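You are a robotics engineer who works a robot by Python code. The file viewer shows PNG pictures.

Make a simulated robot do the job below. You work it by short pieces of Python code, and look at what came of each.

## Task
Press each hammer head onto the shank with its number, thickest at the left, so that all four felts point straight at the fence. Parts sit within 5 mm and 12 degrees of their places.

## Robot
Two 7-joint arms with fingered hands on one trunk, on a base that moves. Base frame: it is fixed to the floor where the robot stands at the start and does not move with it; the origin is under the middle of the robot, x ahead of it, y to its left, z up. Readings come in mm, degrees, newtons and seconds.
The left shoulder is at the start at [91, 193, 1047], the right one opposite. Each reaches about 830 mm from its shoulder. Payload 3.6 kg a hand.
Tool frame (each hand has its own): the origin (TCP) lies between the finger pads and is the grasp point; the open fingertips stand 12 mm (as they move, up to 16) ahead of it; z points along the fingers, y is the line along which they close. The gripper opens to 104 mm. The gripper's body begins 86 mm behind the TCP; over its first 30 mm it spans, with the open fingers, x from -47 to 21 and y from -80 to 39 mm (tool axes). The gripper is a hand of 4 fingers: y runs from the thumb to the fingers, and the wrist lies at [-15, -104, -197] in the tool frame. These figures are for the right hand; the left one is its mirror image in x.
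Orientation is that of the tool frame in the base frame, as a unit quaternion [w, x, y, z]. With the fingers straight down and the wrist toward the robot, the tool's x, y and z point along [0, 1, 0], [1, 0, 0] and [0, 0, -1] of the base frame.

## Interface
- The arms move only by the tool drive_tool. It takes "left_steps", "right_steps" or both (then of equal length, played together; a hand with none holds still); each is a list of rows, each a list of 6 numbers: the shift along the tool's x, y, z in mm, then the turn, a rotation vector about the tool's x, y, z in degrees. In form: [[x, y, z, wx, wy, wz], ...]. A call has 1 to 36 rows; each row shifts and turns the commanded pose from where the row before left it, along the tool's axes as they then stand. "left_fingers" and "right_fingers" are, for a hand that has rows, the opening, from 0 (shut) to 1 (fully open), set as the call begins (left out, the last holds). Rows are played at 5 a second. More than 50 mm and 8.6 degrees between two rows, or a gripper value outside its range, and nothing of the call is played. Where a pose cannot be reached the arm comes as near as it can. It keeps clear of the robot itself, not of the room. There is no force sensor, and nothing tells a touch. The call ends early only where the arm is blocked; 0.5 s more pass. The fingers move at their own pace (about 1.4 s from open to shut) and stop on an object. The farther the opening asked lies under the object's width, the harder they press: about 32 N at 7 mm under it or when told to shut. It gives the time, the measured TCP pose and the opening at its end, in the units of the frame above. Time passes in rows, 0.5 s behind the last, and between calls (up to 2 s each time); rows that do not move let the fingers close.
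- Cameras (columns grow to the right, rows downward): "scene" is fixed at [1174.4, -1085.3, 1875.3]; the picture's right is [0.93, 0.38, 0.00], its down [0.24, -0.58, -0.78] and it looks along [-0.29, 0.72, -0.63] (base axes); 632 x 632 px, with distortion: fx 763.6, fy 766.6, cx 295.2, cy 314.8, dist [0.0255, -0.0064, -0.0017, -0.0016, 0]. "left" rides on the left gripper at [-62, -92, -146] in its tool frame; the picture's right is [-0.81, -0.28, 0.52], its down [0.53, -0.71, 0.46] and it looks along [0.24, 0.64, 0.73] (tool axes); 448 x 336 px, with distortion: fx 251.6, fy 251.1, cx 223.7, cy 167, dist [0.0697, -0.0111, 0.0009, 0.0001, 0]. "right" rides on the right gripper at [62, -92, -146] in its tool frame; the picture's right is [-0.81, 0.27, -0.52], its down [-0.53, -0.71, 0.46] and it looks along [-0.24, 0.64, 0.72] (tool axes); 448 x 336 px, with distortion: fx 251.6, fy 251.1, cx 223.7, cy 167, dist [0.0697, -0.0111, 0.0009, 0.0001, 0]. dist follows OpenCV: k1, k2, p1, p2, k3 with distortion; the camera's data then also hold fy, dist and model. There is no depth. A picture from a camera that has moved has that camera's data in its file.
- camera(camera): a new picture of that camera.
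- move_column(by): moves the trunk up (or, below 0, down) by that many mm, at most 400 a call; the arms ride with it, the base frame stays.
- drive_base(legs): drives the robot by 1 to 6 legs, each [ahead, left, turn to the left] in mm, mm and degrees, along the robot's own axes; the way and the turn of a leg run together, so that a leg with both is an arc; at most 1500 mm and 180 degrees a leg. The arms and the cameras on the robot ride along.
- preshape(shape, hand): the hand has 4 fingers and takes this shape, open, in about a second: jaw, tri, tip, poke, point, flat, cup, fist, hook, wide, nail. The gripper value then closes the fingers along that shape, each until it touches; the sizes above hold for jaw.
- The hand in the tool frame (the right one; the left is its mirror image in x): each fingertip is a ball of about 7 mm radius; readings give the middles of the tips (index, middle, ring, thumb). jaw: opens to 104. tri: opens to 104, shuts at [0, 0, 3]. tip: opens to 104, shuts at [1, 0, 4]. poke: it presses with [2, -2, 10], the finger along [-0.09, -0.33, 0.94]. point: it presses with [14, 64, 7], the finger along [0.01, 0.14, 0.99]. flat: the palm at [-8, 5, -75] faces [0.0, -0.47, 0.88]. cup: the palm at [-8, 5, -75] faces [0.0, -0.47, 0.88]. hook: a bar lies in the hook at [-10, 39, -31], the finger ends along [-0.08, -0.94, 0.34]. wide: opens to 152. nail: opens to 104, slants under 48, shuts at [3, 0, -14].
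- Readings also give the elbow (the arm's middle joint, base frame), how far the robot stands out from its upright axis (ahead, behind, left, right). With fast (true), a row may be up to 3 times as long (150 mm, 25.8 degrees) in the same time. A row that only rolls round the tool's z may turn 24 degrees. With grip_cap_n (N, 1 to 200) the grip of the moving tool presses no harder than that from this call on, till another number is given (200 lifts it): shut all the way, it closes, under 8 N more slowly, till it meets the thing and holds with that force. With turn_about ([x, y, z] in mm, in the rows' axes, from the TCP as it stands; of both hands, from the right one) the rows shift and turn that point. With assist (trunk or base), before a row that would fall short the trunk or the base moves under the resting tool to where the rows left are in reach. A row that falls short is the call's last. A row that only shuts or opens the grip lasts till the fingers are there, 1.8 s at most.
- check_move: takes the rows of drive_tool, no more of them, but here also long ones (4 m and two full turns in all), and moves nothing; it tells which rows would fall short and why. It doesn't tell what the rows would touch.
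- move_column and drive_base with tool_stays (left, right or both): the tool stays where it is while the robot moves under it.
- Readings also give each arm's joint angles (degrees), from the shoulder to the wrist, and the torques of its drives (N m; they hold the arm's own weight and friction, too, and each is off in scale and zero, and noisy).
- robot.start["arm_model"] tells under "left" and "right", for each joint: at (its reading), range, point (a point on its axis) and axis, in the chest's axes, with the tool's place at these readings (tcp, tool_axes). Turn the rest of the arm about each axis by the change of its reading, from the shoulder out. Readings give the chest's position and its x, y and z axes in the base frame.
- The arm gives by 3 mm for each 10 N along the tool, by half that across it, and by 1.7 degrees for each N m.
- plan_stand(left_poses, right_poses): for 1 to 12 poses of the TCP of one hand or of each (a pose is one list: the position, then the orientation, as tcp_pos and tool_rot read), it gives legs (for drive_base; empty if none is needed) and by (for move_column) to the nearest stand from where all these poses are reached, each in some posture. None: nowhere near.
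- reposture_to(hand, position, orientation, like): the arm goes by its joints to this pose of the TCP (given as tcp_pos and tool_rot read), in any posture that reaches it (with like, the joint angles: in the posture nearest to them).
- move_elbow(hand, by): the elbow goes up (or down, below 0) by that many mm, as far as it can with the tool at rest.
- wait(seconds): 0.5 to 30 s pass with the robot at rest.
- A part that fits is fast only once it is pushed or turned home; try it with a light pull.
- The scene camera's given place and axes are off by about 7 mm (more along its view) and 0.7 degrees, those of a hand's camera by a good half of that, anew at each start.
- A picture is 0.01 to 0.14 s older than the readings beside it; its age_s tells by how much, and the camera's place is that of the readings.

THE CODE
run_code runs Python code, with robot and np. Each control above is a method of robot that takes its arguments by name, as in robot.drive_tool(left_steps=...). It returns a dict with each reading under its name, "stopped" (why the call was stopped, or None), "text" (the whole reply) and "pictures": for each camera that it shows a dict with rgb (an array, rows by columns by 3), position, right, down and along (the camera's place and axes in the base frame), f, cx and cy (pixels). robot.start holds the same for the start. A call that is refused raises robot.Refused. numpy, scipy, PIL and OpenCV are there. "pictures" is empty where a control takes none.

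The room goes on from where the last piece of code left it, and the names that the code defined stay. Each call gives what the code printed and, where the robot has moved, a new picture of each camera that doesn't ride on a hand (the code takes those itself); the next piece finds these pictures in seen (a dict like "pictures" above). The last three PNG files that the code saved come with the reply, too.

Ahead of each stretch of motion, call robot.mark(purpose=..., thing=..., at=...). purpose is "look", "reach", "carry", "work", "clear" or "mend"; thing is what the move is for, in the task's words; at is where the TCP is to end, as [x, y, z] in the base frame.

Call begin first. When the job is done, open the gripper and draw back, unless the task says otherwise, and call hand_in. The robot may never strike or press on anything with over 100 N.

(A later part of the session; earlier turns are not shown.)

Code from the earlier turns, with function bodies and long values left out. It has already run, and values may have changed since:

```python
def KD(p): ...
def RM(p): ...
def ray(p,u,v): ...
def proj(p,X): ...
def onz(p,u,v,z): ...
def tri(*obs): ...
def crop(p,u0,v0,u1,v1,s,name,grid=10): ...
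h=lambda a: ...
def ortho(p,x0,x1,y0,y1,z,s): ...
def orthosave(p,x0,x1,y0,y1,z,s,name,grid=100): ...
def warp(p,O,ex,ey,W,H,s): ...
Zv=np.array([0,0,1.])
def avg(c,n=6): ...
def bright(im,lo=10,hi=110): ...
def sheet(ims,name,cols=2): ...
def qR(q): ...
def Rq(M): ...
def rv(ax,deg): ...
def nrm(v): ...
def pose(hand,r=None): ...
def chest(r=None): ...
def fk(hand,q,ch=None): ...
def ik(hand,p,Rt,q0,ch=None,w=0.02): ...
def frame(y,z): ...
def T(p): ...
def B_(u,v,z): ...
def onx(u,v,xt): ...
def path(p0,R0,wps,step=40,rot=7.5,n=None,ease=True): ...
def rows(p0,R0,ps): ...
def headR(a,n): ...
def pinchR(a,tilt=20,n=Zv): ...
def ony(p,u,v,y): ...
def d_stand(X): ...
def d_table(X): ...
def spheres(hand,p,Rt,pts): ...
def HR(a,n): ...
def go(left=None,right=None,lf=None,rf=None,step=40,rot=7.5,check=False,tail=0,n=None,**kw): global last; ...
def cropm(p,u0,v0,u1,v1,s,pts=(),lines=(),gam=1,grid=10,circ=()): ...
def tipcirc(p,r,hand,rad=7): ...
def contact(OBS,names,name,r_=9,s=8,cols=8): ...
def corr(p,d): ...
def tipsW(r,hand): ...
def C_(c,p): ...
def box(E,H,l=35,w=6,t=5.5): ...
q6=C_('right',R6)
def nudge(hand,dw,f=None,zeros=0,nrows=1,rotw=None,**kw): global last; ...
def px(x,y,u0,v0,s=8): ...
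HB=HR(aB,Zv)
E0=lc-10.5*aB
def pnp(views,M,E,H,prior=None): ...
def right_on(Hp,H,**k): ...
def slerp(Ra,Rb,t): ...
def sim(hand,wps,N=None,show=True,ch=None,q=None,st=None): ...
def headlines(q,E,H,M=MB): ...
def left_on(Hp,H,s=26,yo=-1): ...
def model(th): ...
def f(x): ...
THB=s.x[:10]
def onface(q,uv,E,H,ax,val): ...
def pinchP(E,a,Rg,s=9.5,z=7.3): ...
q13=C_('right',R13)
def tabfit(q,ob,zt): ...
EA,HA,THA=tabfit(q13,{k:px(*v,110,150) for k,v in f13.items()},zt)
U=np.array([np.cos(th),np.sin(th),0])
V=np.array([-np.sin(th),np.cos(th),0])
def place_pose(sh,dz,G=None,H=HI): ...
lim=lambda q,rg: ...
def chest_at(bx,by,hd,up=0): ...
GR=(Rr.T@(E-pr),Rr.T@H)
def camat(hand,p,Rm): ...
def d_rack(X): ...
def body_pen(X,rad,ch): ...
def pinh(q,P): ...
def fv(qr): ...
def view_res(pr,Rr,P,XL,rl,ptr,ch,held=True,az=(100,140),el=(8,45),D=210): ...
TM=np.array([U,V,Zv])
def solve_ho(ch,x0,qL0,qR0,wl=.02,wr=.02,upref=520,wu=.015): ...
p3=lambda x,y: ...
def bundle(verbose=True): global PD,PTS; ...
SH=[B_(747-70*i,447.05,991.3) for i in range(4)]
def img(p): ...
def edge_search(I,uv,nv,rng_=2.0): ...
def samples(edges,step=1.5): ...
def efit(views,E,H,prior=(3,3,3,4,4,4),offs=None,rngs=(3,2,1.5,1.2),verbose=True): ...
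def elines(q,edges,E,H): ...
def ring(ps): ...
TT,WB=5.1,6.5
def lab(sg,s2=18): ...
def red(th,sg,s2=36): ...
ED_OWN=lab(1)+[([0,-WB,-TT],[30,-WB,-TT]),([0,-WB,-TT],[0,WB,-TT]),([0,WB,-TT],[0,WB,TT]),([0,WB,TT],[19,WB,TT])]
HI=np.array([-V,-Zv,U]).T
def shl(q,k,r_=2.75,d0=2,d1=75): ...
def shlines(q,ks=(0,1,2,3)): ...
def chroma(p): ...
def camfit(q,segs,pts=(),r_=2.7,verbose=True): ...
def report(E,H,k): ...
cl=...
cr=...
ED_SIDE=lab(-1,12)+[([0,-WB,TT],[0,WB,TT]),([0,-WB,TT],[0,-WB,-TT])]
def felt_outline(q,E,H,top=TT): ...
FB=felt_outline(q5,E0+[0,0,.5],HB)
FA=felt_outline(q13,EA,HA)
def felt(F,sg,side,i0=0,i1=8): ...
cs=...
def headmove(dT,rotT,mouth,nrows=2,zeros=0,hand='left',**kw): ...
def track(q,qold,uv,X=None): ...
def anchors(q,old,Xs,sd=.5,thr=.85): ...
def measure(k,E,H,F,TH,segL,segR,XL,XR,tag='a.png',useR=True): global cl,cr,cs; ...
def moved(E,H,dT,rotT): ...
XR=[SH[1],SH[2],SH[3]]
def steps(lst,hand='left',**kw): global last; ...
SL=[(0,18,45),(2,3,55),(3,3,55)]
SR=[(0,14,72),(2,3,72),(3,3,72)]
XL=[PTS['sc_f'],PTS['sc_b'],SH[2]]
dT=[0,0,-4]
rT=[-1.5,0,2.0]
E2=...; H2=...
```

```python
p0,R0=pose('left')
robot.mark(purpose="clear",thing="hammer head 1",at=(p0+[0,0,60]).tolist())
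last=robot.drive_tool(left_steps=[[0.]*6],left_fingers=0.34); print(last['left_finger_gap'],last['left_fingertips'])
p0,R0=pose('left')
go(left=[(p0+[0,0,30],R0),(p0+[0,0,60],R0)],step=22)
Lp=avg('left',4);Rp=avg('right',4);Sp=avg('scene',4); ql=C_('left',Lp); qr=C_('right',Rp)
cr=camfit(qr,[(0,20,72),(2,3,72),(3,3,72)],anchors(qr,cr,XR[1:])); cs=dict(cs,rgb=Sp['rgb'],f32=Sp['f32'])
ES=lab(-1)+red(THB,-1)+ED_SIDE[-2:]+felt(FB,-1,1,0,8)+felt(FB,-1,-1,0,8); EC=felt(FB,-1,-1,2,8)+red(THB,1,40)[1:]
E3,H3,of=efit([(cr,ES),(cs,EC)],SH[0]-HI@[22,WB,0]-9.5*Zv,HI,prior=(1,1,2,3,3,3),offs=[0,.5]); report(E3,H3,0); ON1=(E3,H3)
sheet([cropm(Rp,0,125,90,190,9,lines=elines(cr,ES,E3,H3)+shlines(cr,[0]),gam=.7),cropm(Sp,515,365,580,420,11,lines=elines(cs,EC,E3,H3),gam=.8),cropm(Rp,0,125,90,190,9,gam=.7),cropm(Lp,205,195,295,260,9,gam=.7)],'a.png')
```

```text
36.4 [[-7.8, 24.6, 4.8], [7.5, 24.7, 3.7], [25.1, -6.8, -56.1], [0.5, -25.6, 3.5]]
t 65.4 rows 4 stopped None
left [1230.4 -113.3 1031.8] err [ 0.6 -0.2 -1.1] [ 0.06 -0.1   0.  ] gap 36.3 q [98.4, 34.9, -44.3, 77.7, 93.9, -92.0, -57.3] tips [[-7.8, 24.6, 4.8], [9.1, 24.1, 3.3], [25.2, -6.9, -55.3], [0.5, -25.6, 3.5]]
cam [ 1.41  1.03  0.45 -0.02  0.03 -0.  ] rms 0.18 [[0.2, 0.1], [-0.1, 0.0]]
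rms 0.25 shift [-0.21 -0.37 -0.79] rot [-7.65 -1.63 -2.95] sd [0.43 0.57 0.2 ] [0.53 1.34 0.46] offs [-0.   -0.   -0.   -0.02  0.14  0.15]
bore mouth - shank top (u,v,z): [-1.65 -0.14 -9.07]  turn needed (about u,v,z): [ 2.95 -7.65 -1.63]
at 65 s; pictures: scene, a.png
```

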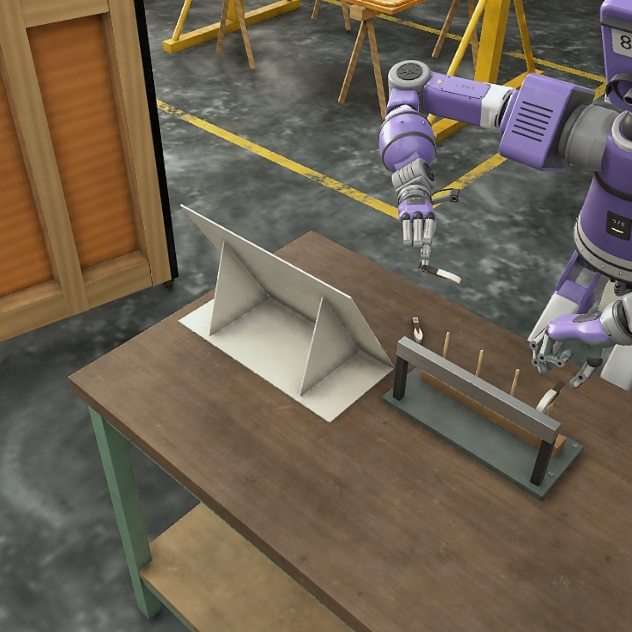

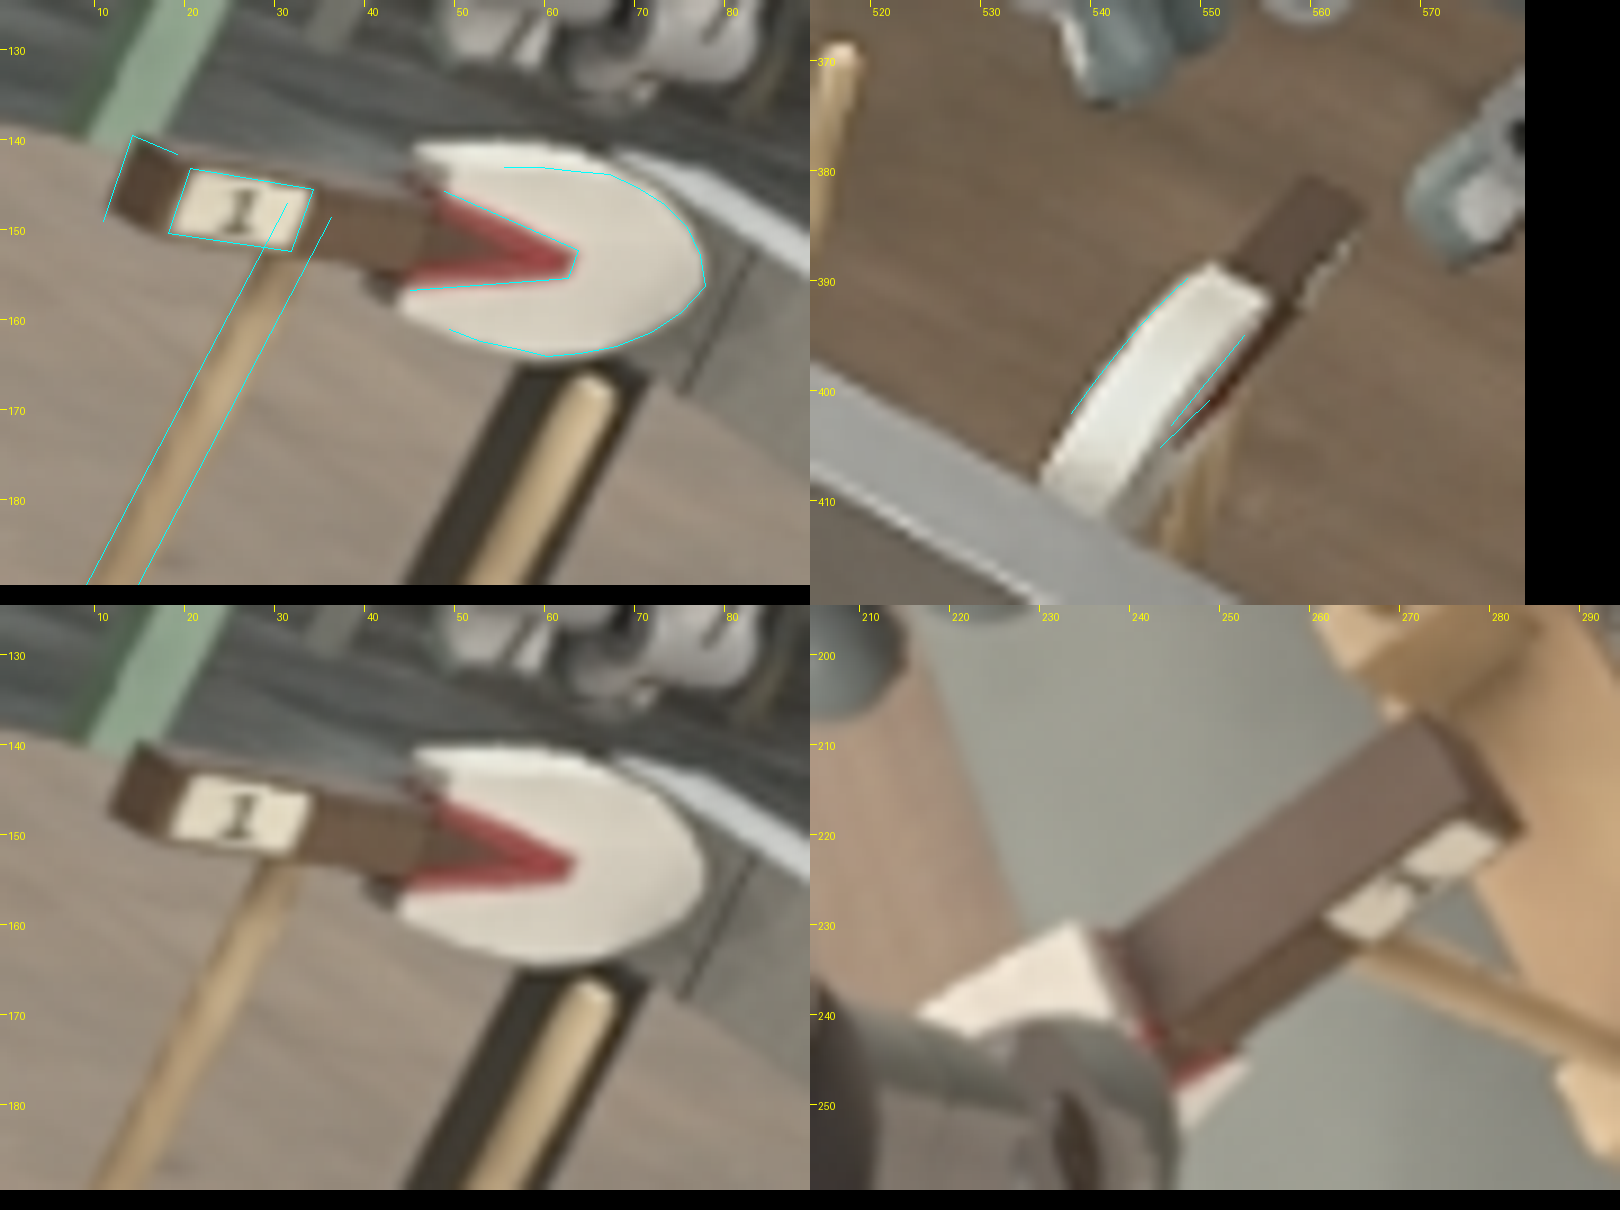

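```python
print(proj(ql,[PTS['sc_f'],PTS['sc_b'],SH[1],SH[2],SH[3]]))
cl=camfit(ql,[(0,26,50),(1,3,50),(2,3,55),(3,3,55)],anchors(ql,cl,[PTS['sc_f'],PTS['sc_b']],thr=.75))
EL=lab(1)+[([0,-WB,-TT],[35,-WB,-TT]),([0,-WB,-TT],[0,WB,-TT]),([0,WB,-TT],[0,WB,TT]),([26,WB,TT],[35,WB,TT]),([0,-WB,TT],[35,-WB,TT]),([0,-WB,-TT],[0,-WB,TT]),([36,-12.1,-TT],[36,-12.1,TT]),([36,-12.1,-TT],[44,-13.8,-TT])]
ES=lab(-1)+red(THB,-1)+ED_SIDE[-2:]+felt(FB,-1,1,0,8)+felt(FB,-1,-1,0,3)+felt(FB,1,-1,5,8)+[([0,WB,TT],[0,WB,-TT]),([0,-WB,-TT],[0,WB,-TT])]
EC=felt(FB,-1,-1,2,8)+[([36,-12.1,-TT],[36,-12.1,TT]),([0,-WB,-TT],[0,-WB,TT]),([0,-WB,-TT],[18,-WB,-TT])]+felt(FB,1,1,2,4)
for it in range(2):
    E3,H3,of=efit([(cl,EL),(cr,ES),(cs,EC)],E3,H3,prior=(2,2,2,4,4,4),offs=[0,0,.5]); report(E3,H3,0)
sheet([cropm(Rp,0,125,90,190,9,lines=elines(cr,ES,E3,H3)+shlines(cr,[0]),gam=.7),cropm(Sp,515,365,580,420,11,lines=elines(cs,EC,E3,H3),gam=.8),cropm(Lp,205,195,295,260,9,lines=elines(cl,EL,E3,H3)+shlines(cl),gam=.7),cropm(Lp,150,90,330,290,3,lines=shlines(cl),gam=.7)],'a.png')
```

```text
[[252.59 113.08]
 [219.45 143.17]
 [228.14 169.02]
 [210.21 128.82]
 [197.02  99.24]]
cam [-0.03  0.    1.16 -0.05 -0.02 -0.02] rms 0.20 [[-0.5, 0.7], [0.1, 0.2]]
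rms 0.23 shift [-0.12  0.14  0.52] rot [ 0.78  0.42 -0.01] sd [0.12 0.1  0.12] [0.36 0.78 0.26] offs [ 0.    0.   -0.   -0.   -0.    0.    0.19 -0.08 -0.09]
bore mouth - shank top (u,v,z): [-1.07 -0.01 -9.29]  turn needed (about u,v,z): [ 2.97 -6.86 -1.24]
rms 0.21 shift [-0.01 -0.   -0.01] rot [-0.02  0.01 -0.04] sd [0.13 0.1  0.12] [0.35 0.78 0.26] offs [ 0.    0.   -0.   -0.   -0.    0.    0.2  -0.09 -0.1 ]
bore mouth - shank top (u,v,z): [-1.08 -0.01 -9.29]  turn needed (about u,v,z): [ 3.01 -6.87 -1.23]
at 65 s; pictures: a.png
```

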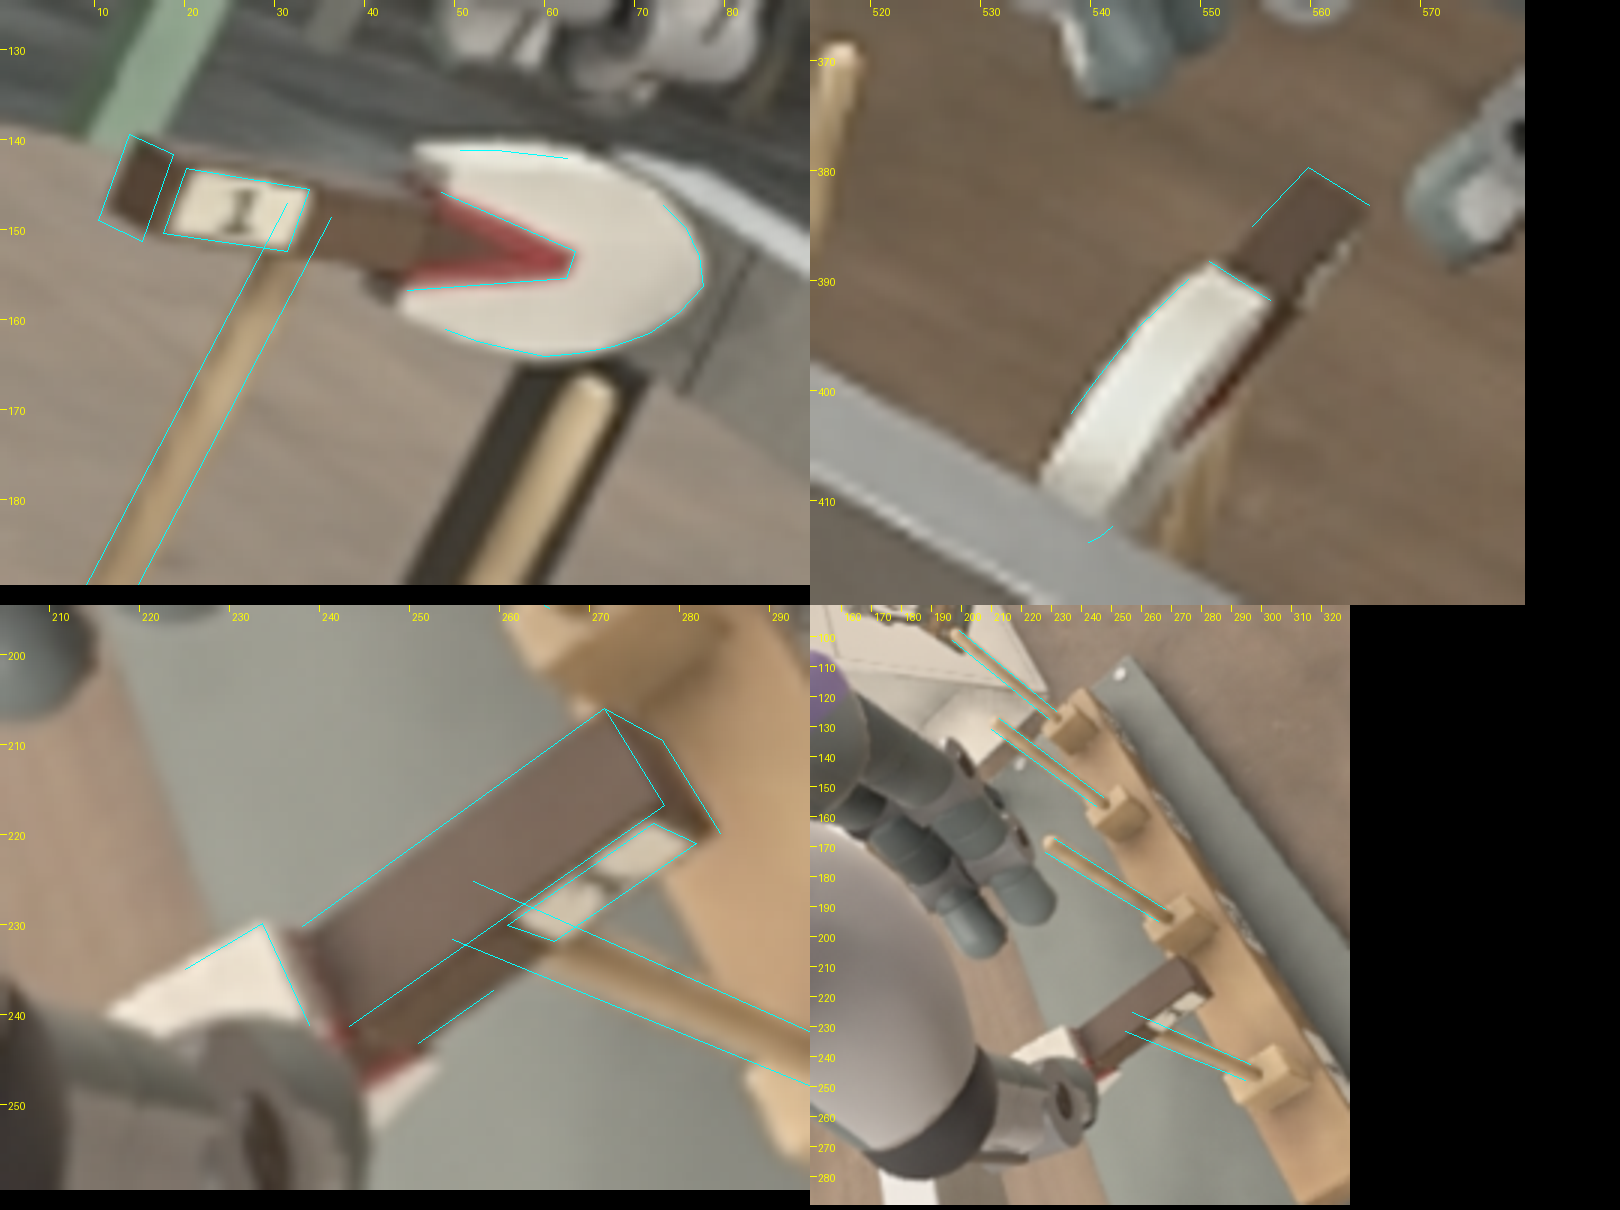

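```python
print('roof line',onface(q13,px(548,526,110,150),EA,HA,2,5),onface(q13,px(700,583,110,150),EA,HA,2,5),onface(q6,px(530,425,130,150),E0,HB,2,5.5))
def ED_PINCH(F,TH): return red(TH,1)+felt(F,1,-1,0,8)+felt(F,-1,1,3,8)+[([18,-4.9,TT],[18,4.9,TT]),([36,-TH[8],TT],[36,-TH[9],TT]),([36,TH[8],TT],[36,TH[9],TT]),([24,WB,-TT],[34,WB,-TT])]
def inpinch(F,TH,G,tag='a.png',rngs=(6,4,2.5,1.5,1.2)):
    Rp=avg('right',3); q=C_('right',Rp); pr,Rr=pose('right'); ed=ED_PINCH(F,TH)
    E,H,_=efit([(q,ed)],pr+Rr@G[0],Rr@G[1],prior=(1.5,1.5,1.5,4,4,4),rngs=rngs)
    print('right tips',(tipsW(last,'right')[[0,3]]-E)@H)
    cropm(Rp,115,165,255,255,8,lines=elines(q,ed,E,H),gam=.7).save(tag)
    return (Rr.T@(E-pr),Rr.T@H),E,H
GR,E,H=inpinch(FA,THA,GR); print(GR)
def left_on(Hp,H,s=24.5,yo=-1,bo=-1.5):
    Rl=frame(-H[:,2],H[:,1]); return Hp+s*H[:,0]+bo*H[:,1]-Rl@np.array([0,yo,3.5]),Rl
pL,RLo=left_on(E,H); p0,R0=pose('left')
WL=[(B_(700,450,1085),slerp(R0,RLo,.2)),(B_(560,465,1130),slerp(R0,RLo,.75)),(pL-75*RLo[:,2]+[0,0,0],RLo),(pL-45*RLo[:,2],RLo)]
print(T(pL),TM@RLo); sim('left',WL); go(left=WL+[(pL,RLo)],check=True)
```

```text
roof line [34.15 -2.83  5.  ] [18.34 -2.63  5.  ] [34.07 -3.12  5.5 ]
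rms 0.17 shift [-0.73 -0.66  0.12] rot [-2.54  2.14  1.88] sd [0.14 1.14 0.33] [1.05 0.42 1.17] offs [-0. -0.  0.]
right tips [[10.68 -9.8   0.04]
 [10.2  11.46  1.35]]
(array([-8.53, -2.35, -0.24]), array([[ 0.91, -0.  ,  0.42],
       [ 0.01, -1.  , -0.03],
       [ 0.42,  0.04, -0.91]]))
[ 449.35  511.71 1052.54] [[ 0.94  0.15 -0.31]
 [ 0.31 -0.78  0.55]
 [-0.16 -0.61 -0.77]]
0 [1223.82 -109.68 1041.61] e0.0 [100.  34. -45.  78.  93. -92. -52.] lim 23 stand 276 elbow [1512.   41. 1109.]
1 [1210.6  -102.46 1060.71] e0.0 [103.  33. -46.  79.  91. -93. -42.] lim 22 stand 262 elbow [1501.   37. 1120.]
2 [1197.23  -95.24 1076.75] e0.0 [105.  31. -47.  79.  90. -93. -32.] lim 22 stand 249 elbow [1490.   34. 1131.]
3 [1183.67  -88.05 1087.16] e0.0 [107.  29. -48.  79.  88. -94. -23.] lim 21 stand 236 elbow [1478.   32. 1140.]
4 [1170.27  -81.01 1095.25] e0.0 [109.  26. -49.  78.  86. -95. -14.] lim 20 stand 224 elbow [1466.   31. 1148.]
5 [1157.07  -74.09 1102.79] e0.0 [111.  24. -50.  77.  84. -95.  -6.] lim 20 stand 213 elbow [1453.   30. 1156.]
6 [1143.89  -67.23 1109.68] e0.0 [113.  22. -52.  76.  83. -97.   3.] lim 18 stand 203 elbow [1440.   30. 1164.]
7 [1130.56  -60.36 1115.77] e0.0 [114.  19. -53.  74.  82. -98.  10.] lim 17 stand 193 elbow [1426.   31. 1173.]
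8 [1116.92  -53.41 1120.94] e0.0 [116.  17. -54.  72.  81. -99.  18.] lim 16 stand 183 elbow [1411.   32. 1181.]
9 [1102.79  -46.3  1125.07] e0.0 [ 118.   14.  -55.   69.   80. -101.   25.] lim 14 stand 174 elbow [1396.   35. 1188.]
10 [1088.01  -38.98 1128.03] e0.0 [ 119.   11.  -56.   67.   79. -102.   32.] lim 13 stand 164 elbow [1380.   39. 1195.]
11 [1072.4   -31.36 1129.68] e0.0 [ 120.    8.  -57.   63.   78. -103.   39.] lim 12 stand 154 elbow [1363.   44. 1202.]
12 [1055.32  -23.5  1129.87] e0.0 [ 121.    4.  -57.   59.   78. -104.   46.] lim 11 stand 143 elbow [1345.   51. 1208.]
13 [1032.66  -16.36 1127.94] e0.0 [ 123.   -0.  -58.   53.   77. -104.   51.] lim 11 stand 128 elbow [1321.   62. 1215.]
14 [1008.52   -8.81 1123.66] e0.0 [ 124.   -6.  -59.   44.   76. -104.   56.] lim 11 stand 112 elbow [1295.   78. 1223.]
15 [ 989.21    0.85 1116.94] e0.0 [ 125.  -11.  -60.   37.   76. -104.   61.] lim 11 stand 102 elbow [1273.   93. 1227.]
16 [ 980.5    15.57 1104.63] e0.0 [ 123.  -11.  -60.   40.   76. -105.   68.] lim 10 stand 102 elbow [1271.   93. 1217.]
17 [ 979.06   28.66 1087.4 ] e0.0 [ 120.   -9.  -60.   48.   75. -105.   73.] lim 10 stand 106 elbow [1278.   85. 1199.]
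19 rows: every row is in reach
left fingertips at the last pose, as now bent (base frame): [[963.0, 41.0, 1037.0], [980.0, 40.0, 1034.0], [1005.0, 27.0, 1096.0], [977.0, 78.0, 1066.0]]
at 65 s; pictures: scene, a.png
```

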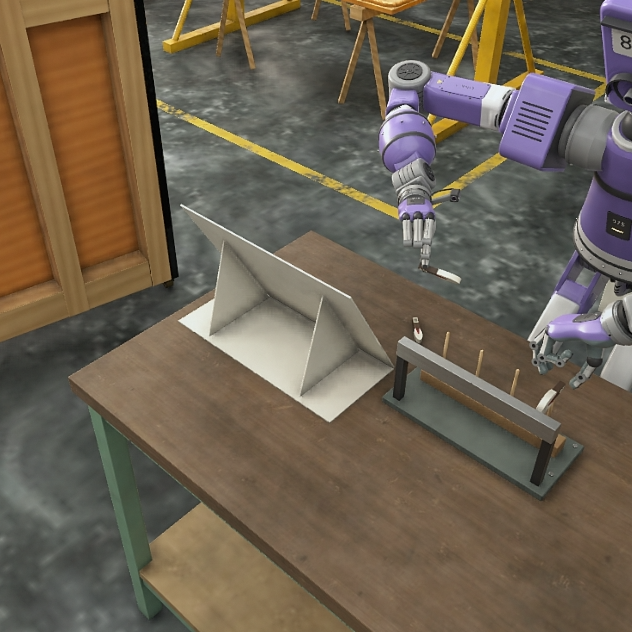

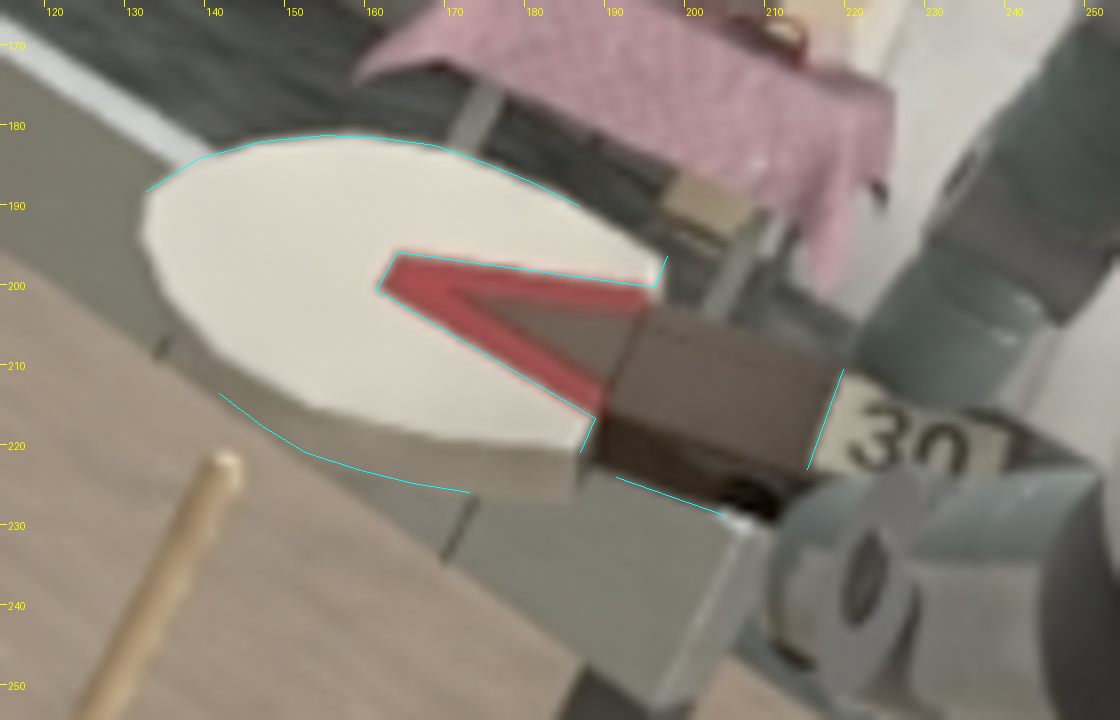

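```python
qr=C_('right',robot.camera(camera='right')['pictures']['right']); print('bore',onface(qr,px(750,497,115,165),E,H,1,WB))
pL,RLo=left_on(E,H,s=25.5,bo=-1)
WL=[(B_(700,450,1085),slerp(R0,RLo,.2)),(B_(560,465,1130),slerp(R0,RLo,.75)),(pL-75*RLo[:,2],RLo),(pL-40*RLo[:,2],RLo)]
ps=path(p0,R0,WL,ease=False)+[(pL-d_*RLo[:,2],RLo) for d_ in(22,10,3,0)]
robot.mark(purpose="reach",thing="hammer head 30",at=pL.tolist())
last=robot.drive_tool(left_steps=rows(p0,R0,ps),left_fingers=0.32); print(last['stopped'],pose('left')[0]-pL,last['left_joint angles'])
def hocheck(tag='a.png',F=FA,TH=THA):
    Rp=avg('right',3); Lp=avg('left',3); qr=C_('right',Rp); ql=C_('left',Lp); pr,Rr=pose('right'); E=pr+Rr@GR[0]; H=Rr@GR[1]
    print('left tips',(tipsW(last,'left')[[0,1,3]]-E)@H,'gaps',last['left_finger_gap'],last['right_finger_gap'])
    sheet([cropm(Rp,130,150,270,280,6,circ=tipcirc(qr,last,'left'),lines=elines(qr,ED_PINCH(F,TH),E,H),gam=.7),cropm(Lp,170,150,310,280,6,circ=tipcirc(ql,last,'right'),lines=elines(ql,ED_OWN,E,H),gam=.7)],tag)
    return E,H,qr,ql
E,H,qr,ql=hocheck()
```

```text
bore [22.12  6.5  -0.01]
None [-1.72  1.04  2.6 ] [126.7, -3.7, -85.3, 59.0, 98.2, -89.3, 81.4]
left tips [[ 15.62  -0.98 -23.55]
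 [ 32.52  -2.5  -23.09]
 [ 24.04  -2.11  26.63]] gaps 35.2 8.5
at 70 s; pictures: scene, a.png
```

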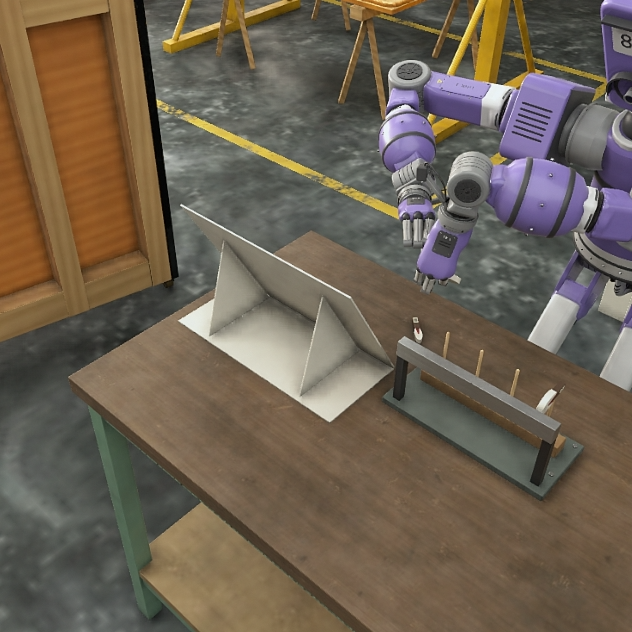

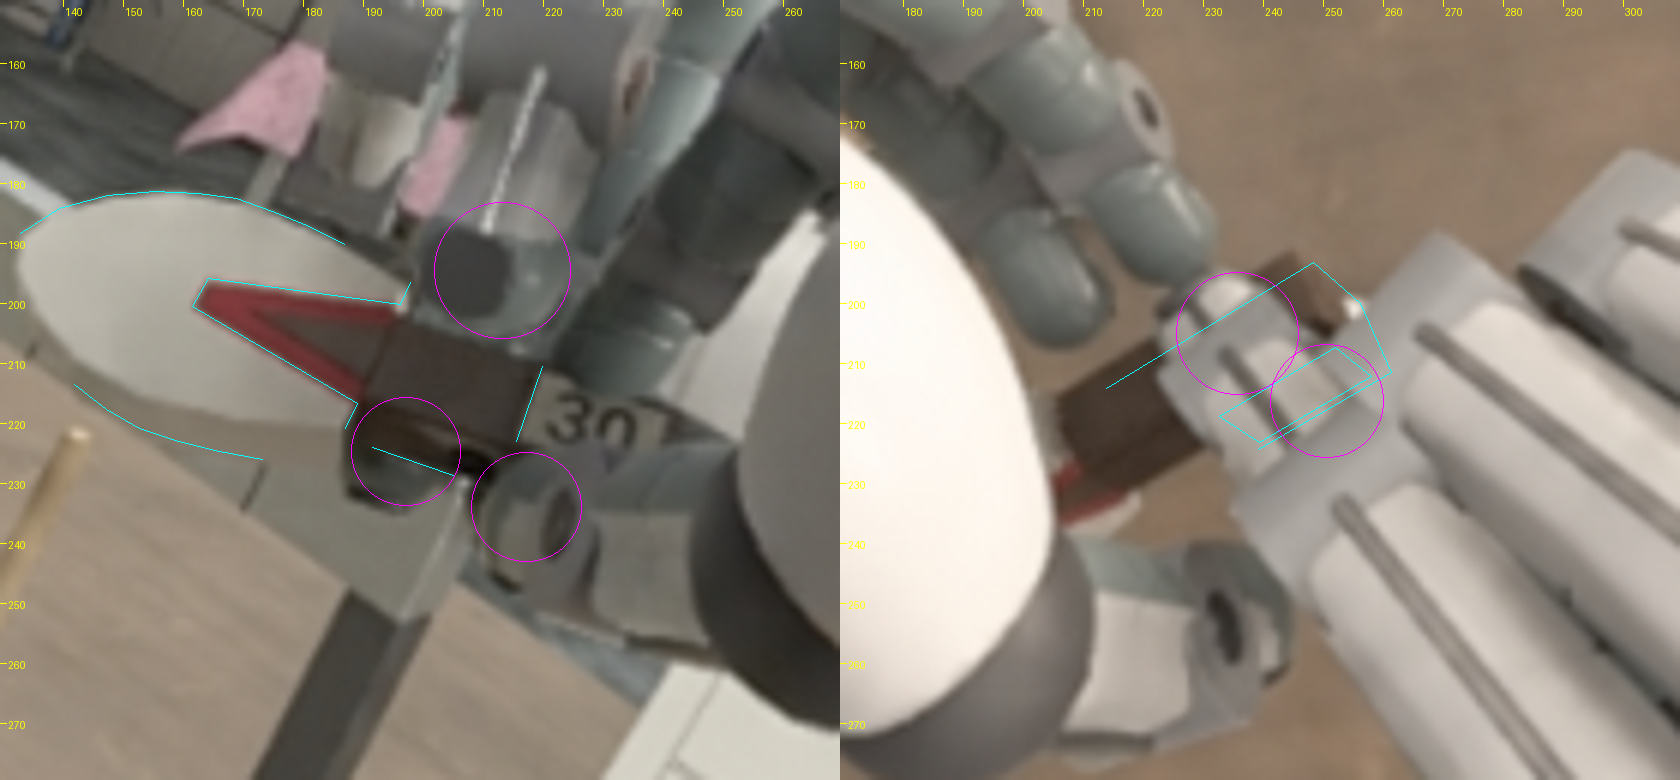

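```python
nudge('left',0.5*H[:,0]-0.5*H[:,1]-1.0*H[:,2],f=0.0,zeros=4,grip_cap_n=32)
E,H,qr,ql=hocheck()
```

```text
t 71.4 stopped None left [976.0, 56.4, 1054.6] gap 9.5 tips [[-9.4, 11.9, 3.7], [8.2, 10.9, 4.6], [25.2, -6.9, -55.3], [-0.2, -12.8, 2.5]] tq [15.91, -0.32, 6.71, -0.86, -0.02, 0.28, 0.23]
left tips [[ 16.05  -3.11 -12.18]
 [ 33.65  -2.22 -11.22]
 [ 25.3   -4.23  12.5 ]] gaps 9.5 8.6
at 71 s; pictures: scene, a.png
```

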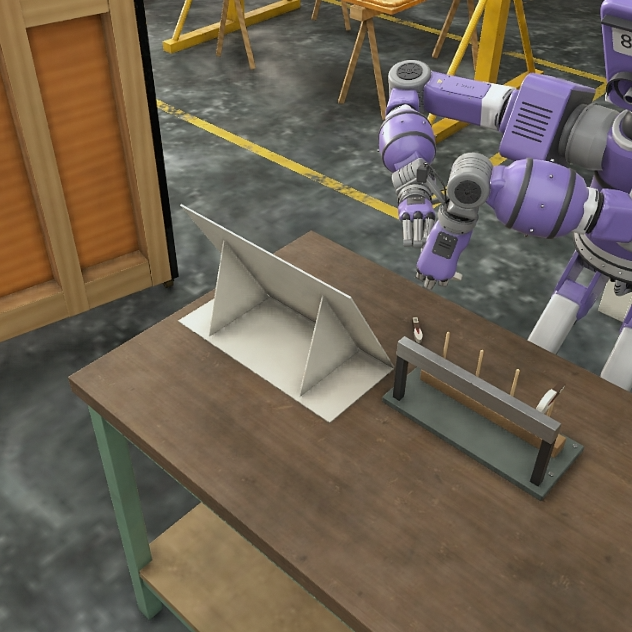

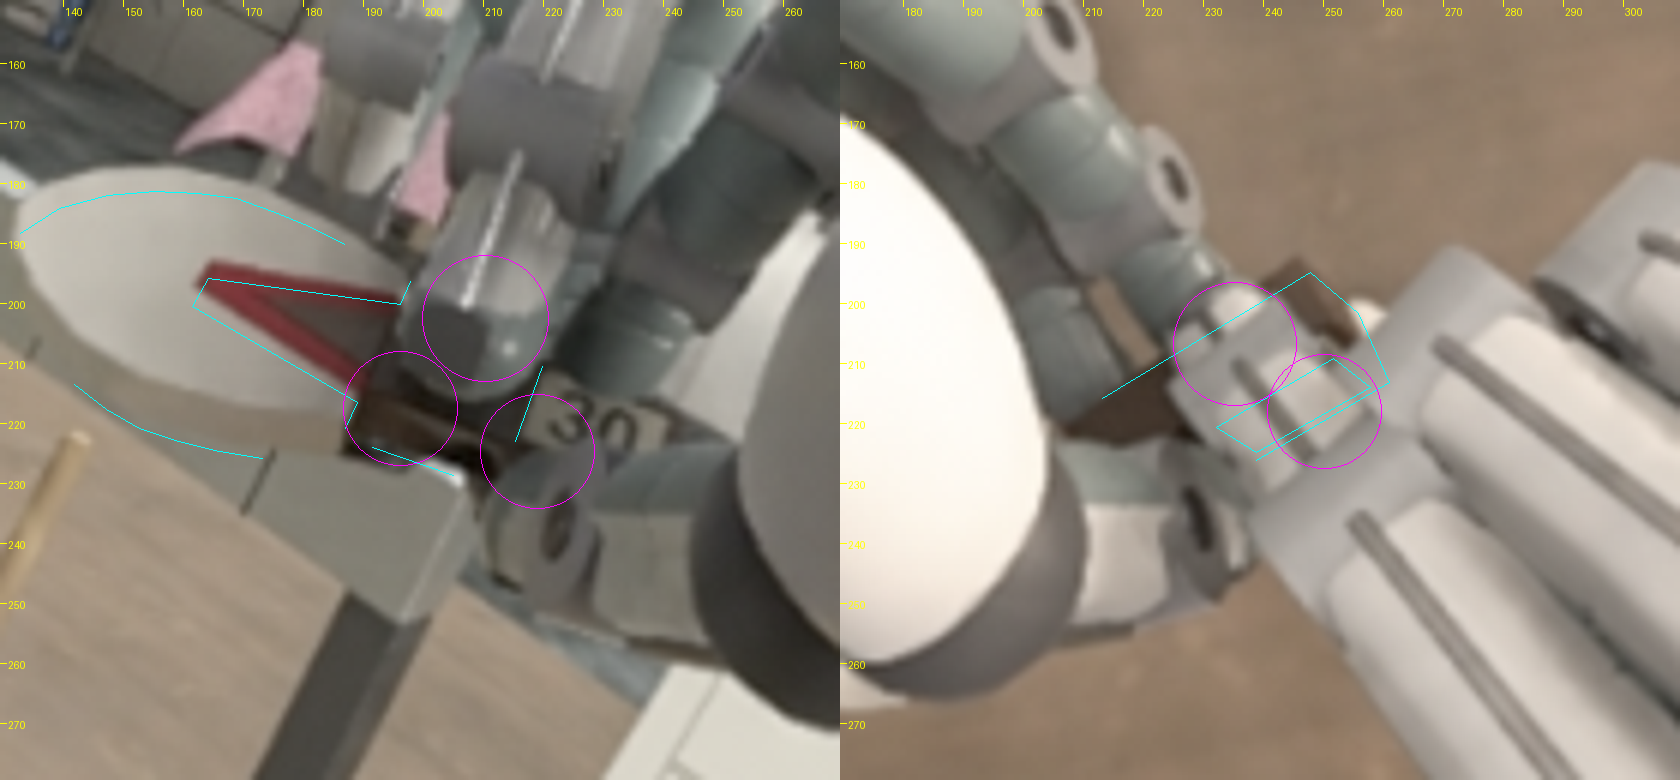

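```python
robot.mark(purpose="clear",thing="hammer head 30",at=pose('right')[0].tolist())
last=robot.drive_tool(right_steps=[[0.]*6],right_fingers=0.33); print(last['time'],last['right_finger_gap'],last['left_finger_gap'],last['left_fingertips'])
p0,R0=pose('left'); GL=(R0.T@(E-p0),R0.T@H)
w=p0+55*H[:,0]-12*H[:,1]
robot.mark(purpose="carry",thing="hammer head 30",at=(SH[1]+[0,0,20]).tolist())
go(left=[(p0+25*H[:,0],R0),(w,R0)],step=22)
Rp=avg('right',4); Lp=avg('left',4); qr=C_('right',Rp); ql=C_('left',Lp); pl,Rl=pose('left'); E=pl+Rl@GL[0]; H=Rl@GL[1]
ER=lab(1)+red(THA,1,42)+felt(FA,1,-1,0,6)+felt(FA,-1,1,3,8)
E,H,of=efit([(ql,ED_OWN),(qr,ER)],E,H,offs=[0,1.2],rngs=(4,3,2,1.5,1.2)); GL=(Rl.T@(E-pl),Rl.T@H); print(GL,(tipsW(last,'left')[[0,1,3]]-E)@H)
sheet([cropm(Rp,50,110,180,220,7,lines=elines(qr,ER,E+of[1],H),gam=.7),cropm(Lp,190,170,280,250,9,lines=elines(ql,ED_OWN,E,H),gam=.7)],'a.png')
```

```text
73.0 35.4 6.2 [[-6.2, 11.0, 3.8], [10.7, 9.3, 4.1], [25.1, -4.6, -65.4], [-0.1, -8.2, 2.1]]
t 74.2 rows 4 stopped None
left [1031.1   45.8 1053.4] err [-0.41 -0.37 -1.97] [0. 0. 0.] gap 5.9 q [125.6, 8.0, -84.1, 73.6, 97.7, -89.9, 84.3] tips [[-6.9, 10.4, 3.2], [7.9, 9.7, 3.9], [25.2, -4.5, -65.2], [1.1, -8.8, 1.1]]
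rms 0.15 shift [-0.22 -0.57  1.9 ] rot [ 6.23  0.13 -0.01] sd [0.27 0.27 1.17] [1.16 0.19 0.75] offs [-0.    0.   -0.    1.1  -0.1   0.24]
(array([-25.8 ,  -2.35,   6.45]), array([[ 1.  , -0.  , -0.  ],
       [-0.  , -0.11, -0.99],
       [ 0.  ,  0.99, -0.11]])) [[ 18.9   -4.68 -12.31]
 [ 33.7   -3.92 -11.69]
 [ 26.9   -4.62   7.01]]
at 74 s; pictures: scene, a.png
```

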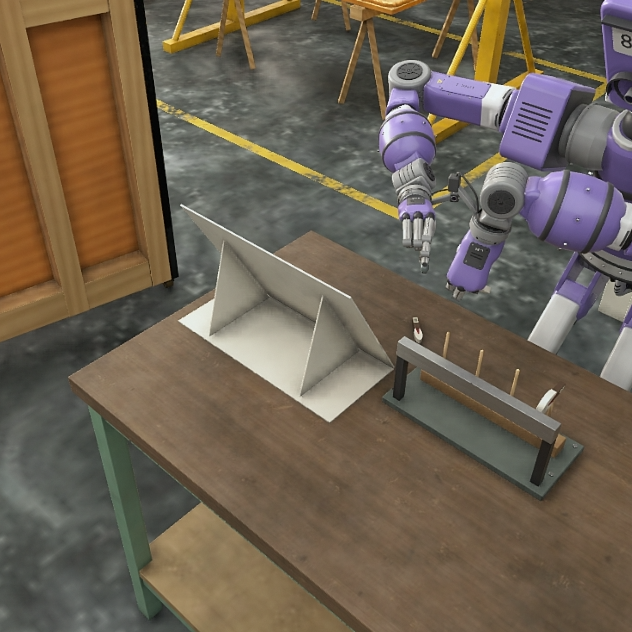

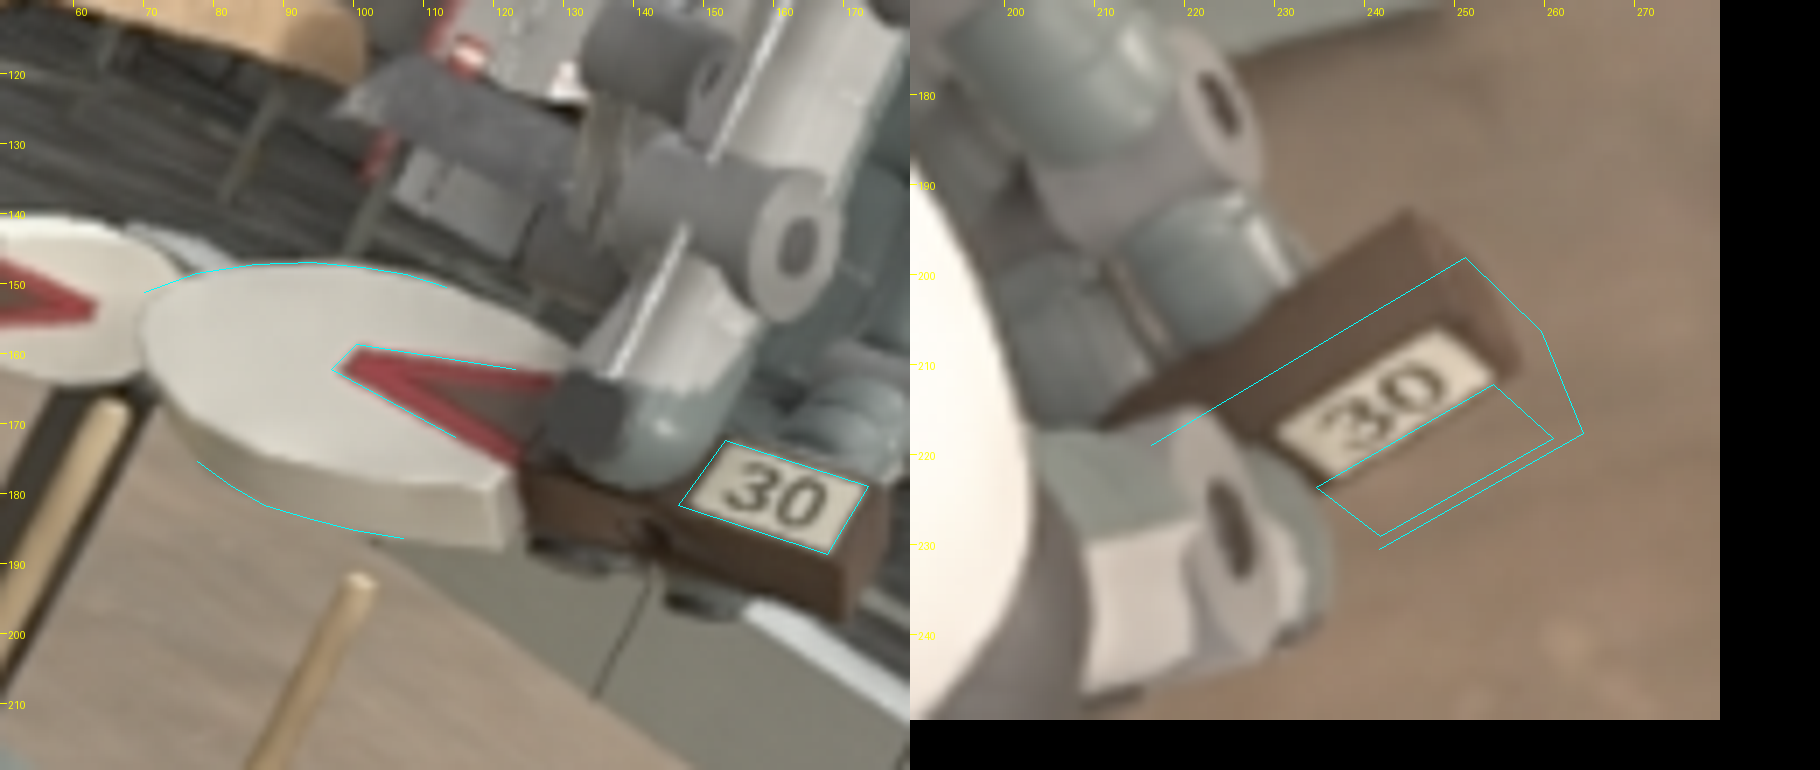

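```python
MA=model(np.r_[TT,WB,2,18,4.9,THA[5:]])
gl={k:px(x-910,y,190,170,9) for k,(x,y) in dict(l2=(1438,328),l3=(1497,375),l4=(1335,485),l1=(1277,433),te1l=(1410,210)).items()}
gr={k:px(x,y,50,110,7) for k,(x,y) in dict(l1=(725,441),l2=(868,486),l3=(828,553),l4=(680,505),ra1=(357,345),ra2=(333,369)).items()}
E,H=pnp([(ql,gl),(qr,gr)],MA,E,H)
E,H,of=efit([(ql,ED_OWN),(qr,ER)],E,H,offs=[0,1.2],rngs=(2,1.5,1.2)); GL=(Rl.T@(E-pl),Rl.T@H); print(GL,(tipsW(last,'left')[[0,1,3]]-E)@H)
sheet([cropm(Rp,50,110,180,220,7,lines=elines(qr,ER,E+of[1],H),gam=.7),cropm(Lp,190,170,280,250,9,lines=elines(ql,ED_OWN,E,H),gam=.7)],'a.png')
pH,RH=place_pose(SH[1],6); p0,R0=pose('left')
WL=[(B_(600,475,1075),slerp(R0,RH,.55)),(pH+[0,0,40]-8*U+5*V,RH),(pH,RH)]
print(TM@RH); sim('left',WL); go(left=WL,check=True)
```

```text
rms px 0.85 sd [0.12 0.26 0.28] [2.26 0.32 0.68]
rms 0.32 shift [ 0.36  3.38 -4.06] rot [-2.2   1.63 -0.83] sd [0.18 0.17 1.44] [0.89 0.17 0.48] offs [-0.   -0.   -0.    0.66  0.37  5.44]
(array([-23.23,   5.3 ,   7.49]), array([[ 1.  , -0.02, -0.03],
       [-0.03, -0.08, -1.  ],
       [ 0.02,  1.  , -0.09]])) [[16.06 -5.1  -5.19]
 [30.89 -4.7  -4.98]
 [24.6  -5.76 13.88]]
[[-0.03 -1.   -0.09]
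 [-1.    0.03 -0.02]
 [ 0.02  0.08 -1.  ]]
0 [1035.1    40.91 1056.11] e0.0 [126.   9. -84.  74.  97. -89.  80.] lim 26 stand 146 elbow [1366.   47. 1221.]
1 [1043.13   31.29 1060.9 ] e0.0 [126.  11. -83.  75.  96. -88.  73.] lim 27 stand 148 elbow [1376.   44. 1220.]
2 [1051.2    21.92 1064.88] e0.0 [125.  13. -82.  76.  96. -87.  66.] lim 28 stand 149 elbow [1387.   42. 1219.]
3 [1059.31   12.79 1068.12] e0.0 [125.  15. -81.  77.  95. -85.  58.] lim 30 stand 150 elbow [1398.   39. 1217.]
4 [1067.47    3.9  1070.66] e0.0 [124.  17. -80.  78.  95. -84.  50.] lim 31 stand 151 elbow [1409.   37. 1214.]
5 [1075.66   -4.73 1072.56] e0.0 [124.  19. -79.  79.  95. -82.  42.] lim 33 stand 154 elbow [1419.   35. 1211.]
6 [1083.9   -13.11 1073.88] e0.0 [123.  21. -77.  79.  95. -81.  34.] lim 34 stand 157 elbow [1429.   33. 1207.]
7 [1092.17  -21.23 1074.67] e0.0 [122.  22. -76.  79.  96. -80.  26.] lim 35 stand 161 elbow [1438.   32. 1202.]
8 [1100.47  -29.08 1074.99] e0.0 [121.  24. -75.  80.  97. -79.  17.] lim 36 stand 166 elbow [1447.   31. 1196.]
9 [1108.99  -36.62 1074.81] e0.0 [119.  25. -73.  79.  98. -78.   8.] lim 37 stand 172 elbow [1456.   31. 1191.]
10 [1118.02  -43.77 1073.92] e0.0 [118.  27. -72.  79.  99. -78.  -1.] lim 37 stand 179 elbow [1464.   31. 1185.]
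11 [1127.28  -50.63 1072.17] e0.0 [117.  28. -70.  79. 101. -78. -10.] lim 37 stand 186 elbow [1471.   31. 1178.]
12 [1136.48  -57.29 1069.46] e0.0 [115.  29. -68.  78. 103. -78. -19.] lim 37 stand 194 elbow [1478.   31. 1172.]
13 [1145.32  -63.87 1065.65] e0.0 [114.  30. -67.  77. 105. -79. -28.] lim 36 stand 203 elbow [1483.   32. 1165.]
14 [1153.51  -70.45 1060.64] e0.0 [112.  31. -65.  76. 106. -80. -38.] lim 35 stand 211 elbow [1487.   32. 1158.]
15 [1160.75  -77.15 1054.31] e0.0 [111.  31. -64.  74. 108. -82. -47.] lim 33 stand 219 elbow [1488.   33. 1152.]
16 [1166.65  -84.02 1033.94] e0.0 [108.  32. -64.  72. 108. -81. -53.] lim 34 stand 223 elbow [1491.   34. 1141.]
17 [1169.1   -87.49 1011.28] e0.0 [106.  32. -64.  72. 108. -80. -55.] lim 35 stand 220 elbow [1494.   36. 1130.]
18 rows: every row is in reach
left fingertips at the last pose, as now bent (base frame): [[1162.0, -76.0, 1009.0], [1156.0, -90.0, 1008.0], [1169.0, -112.0, 1076.0], [1177.0, -91.0, 1008.0]]
at 74 s; pictures: scene, a.png
```

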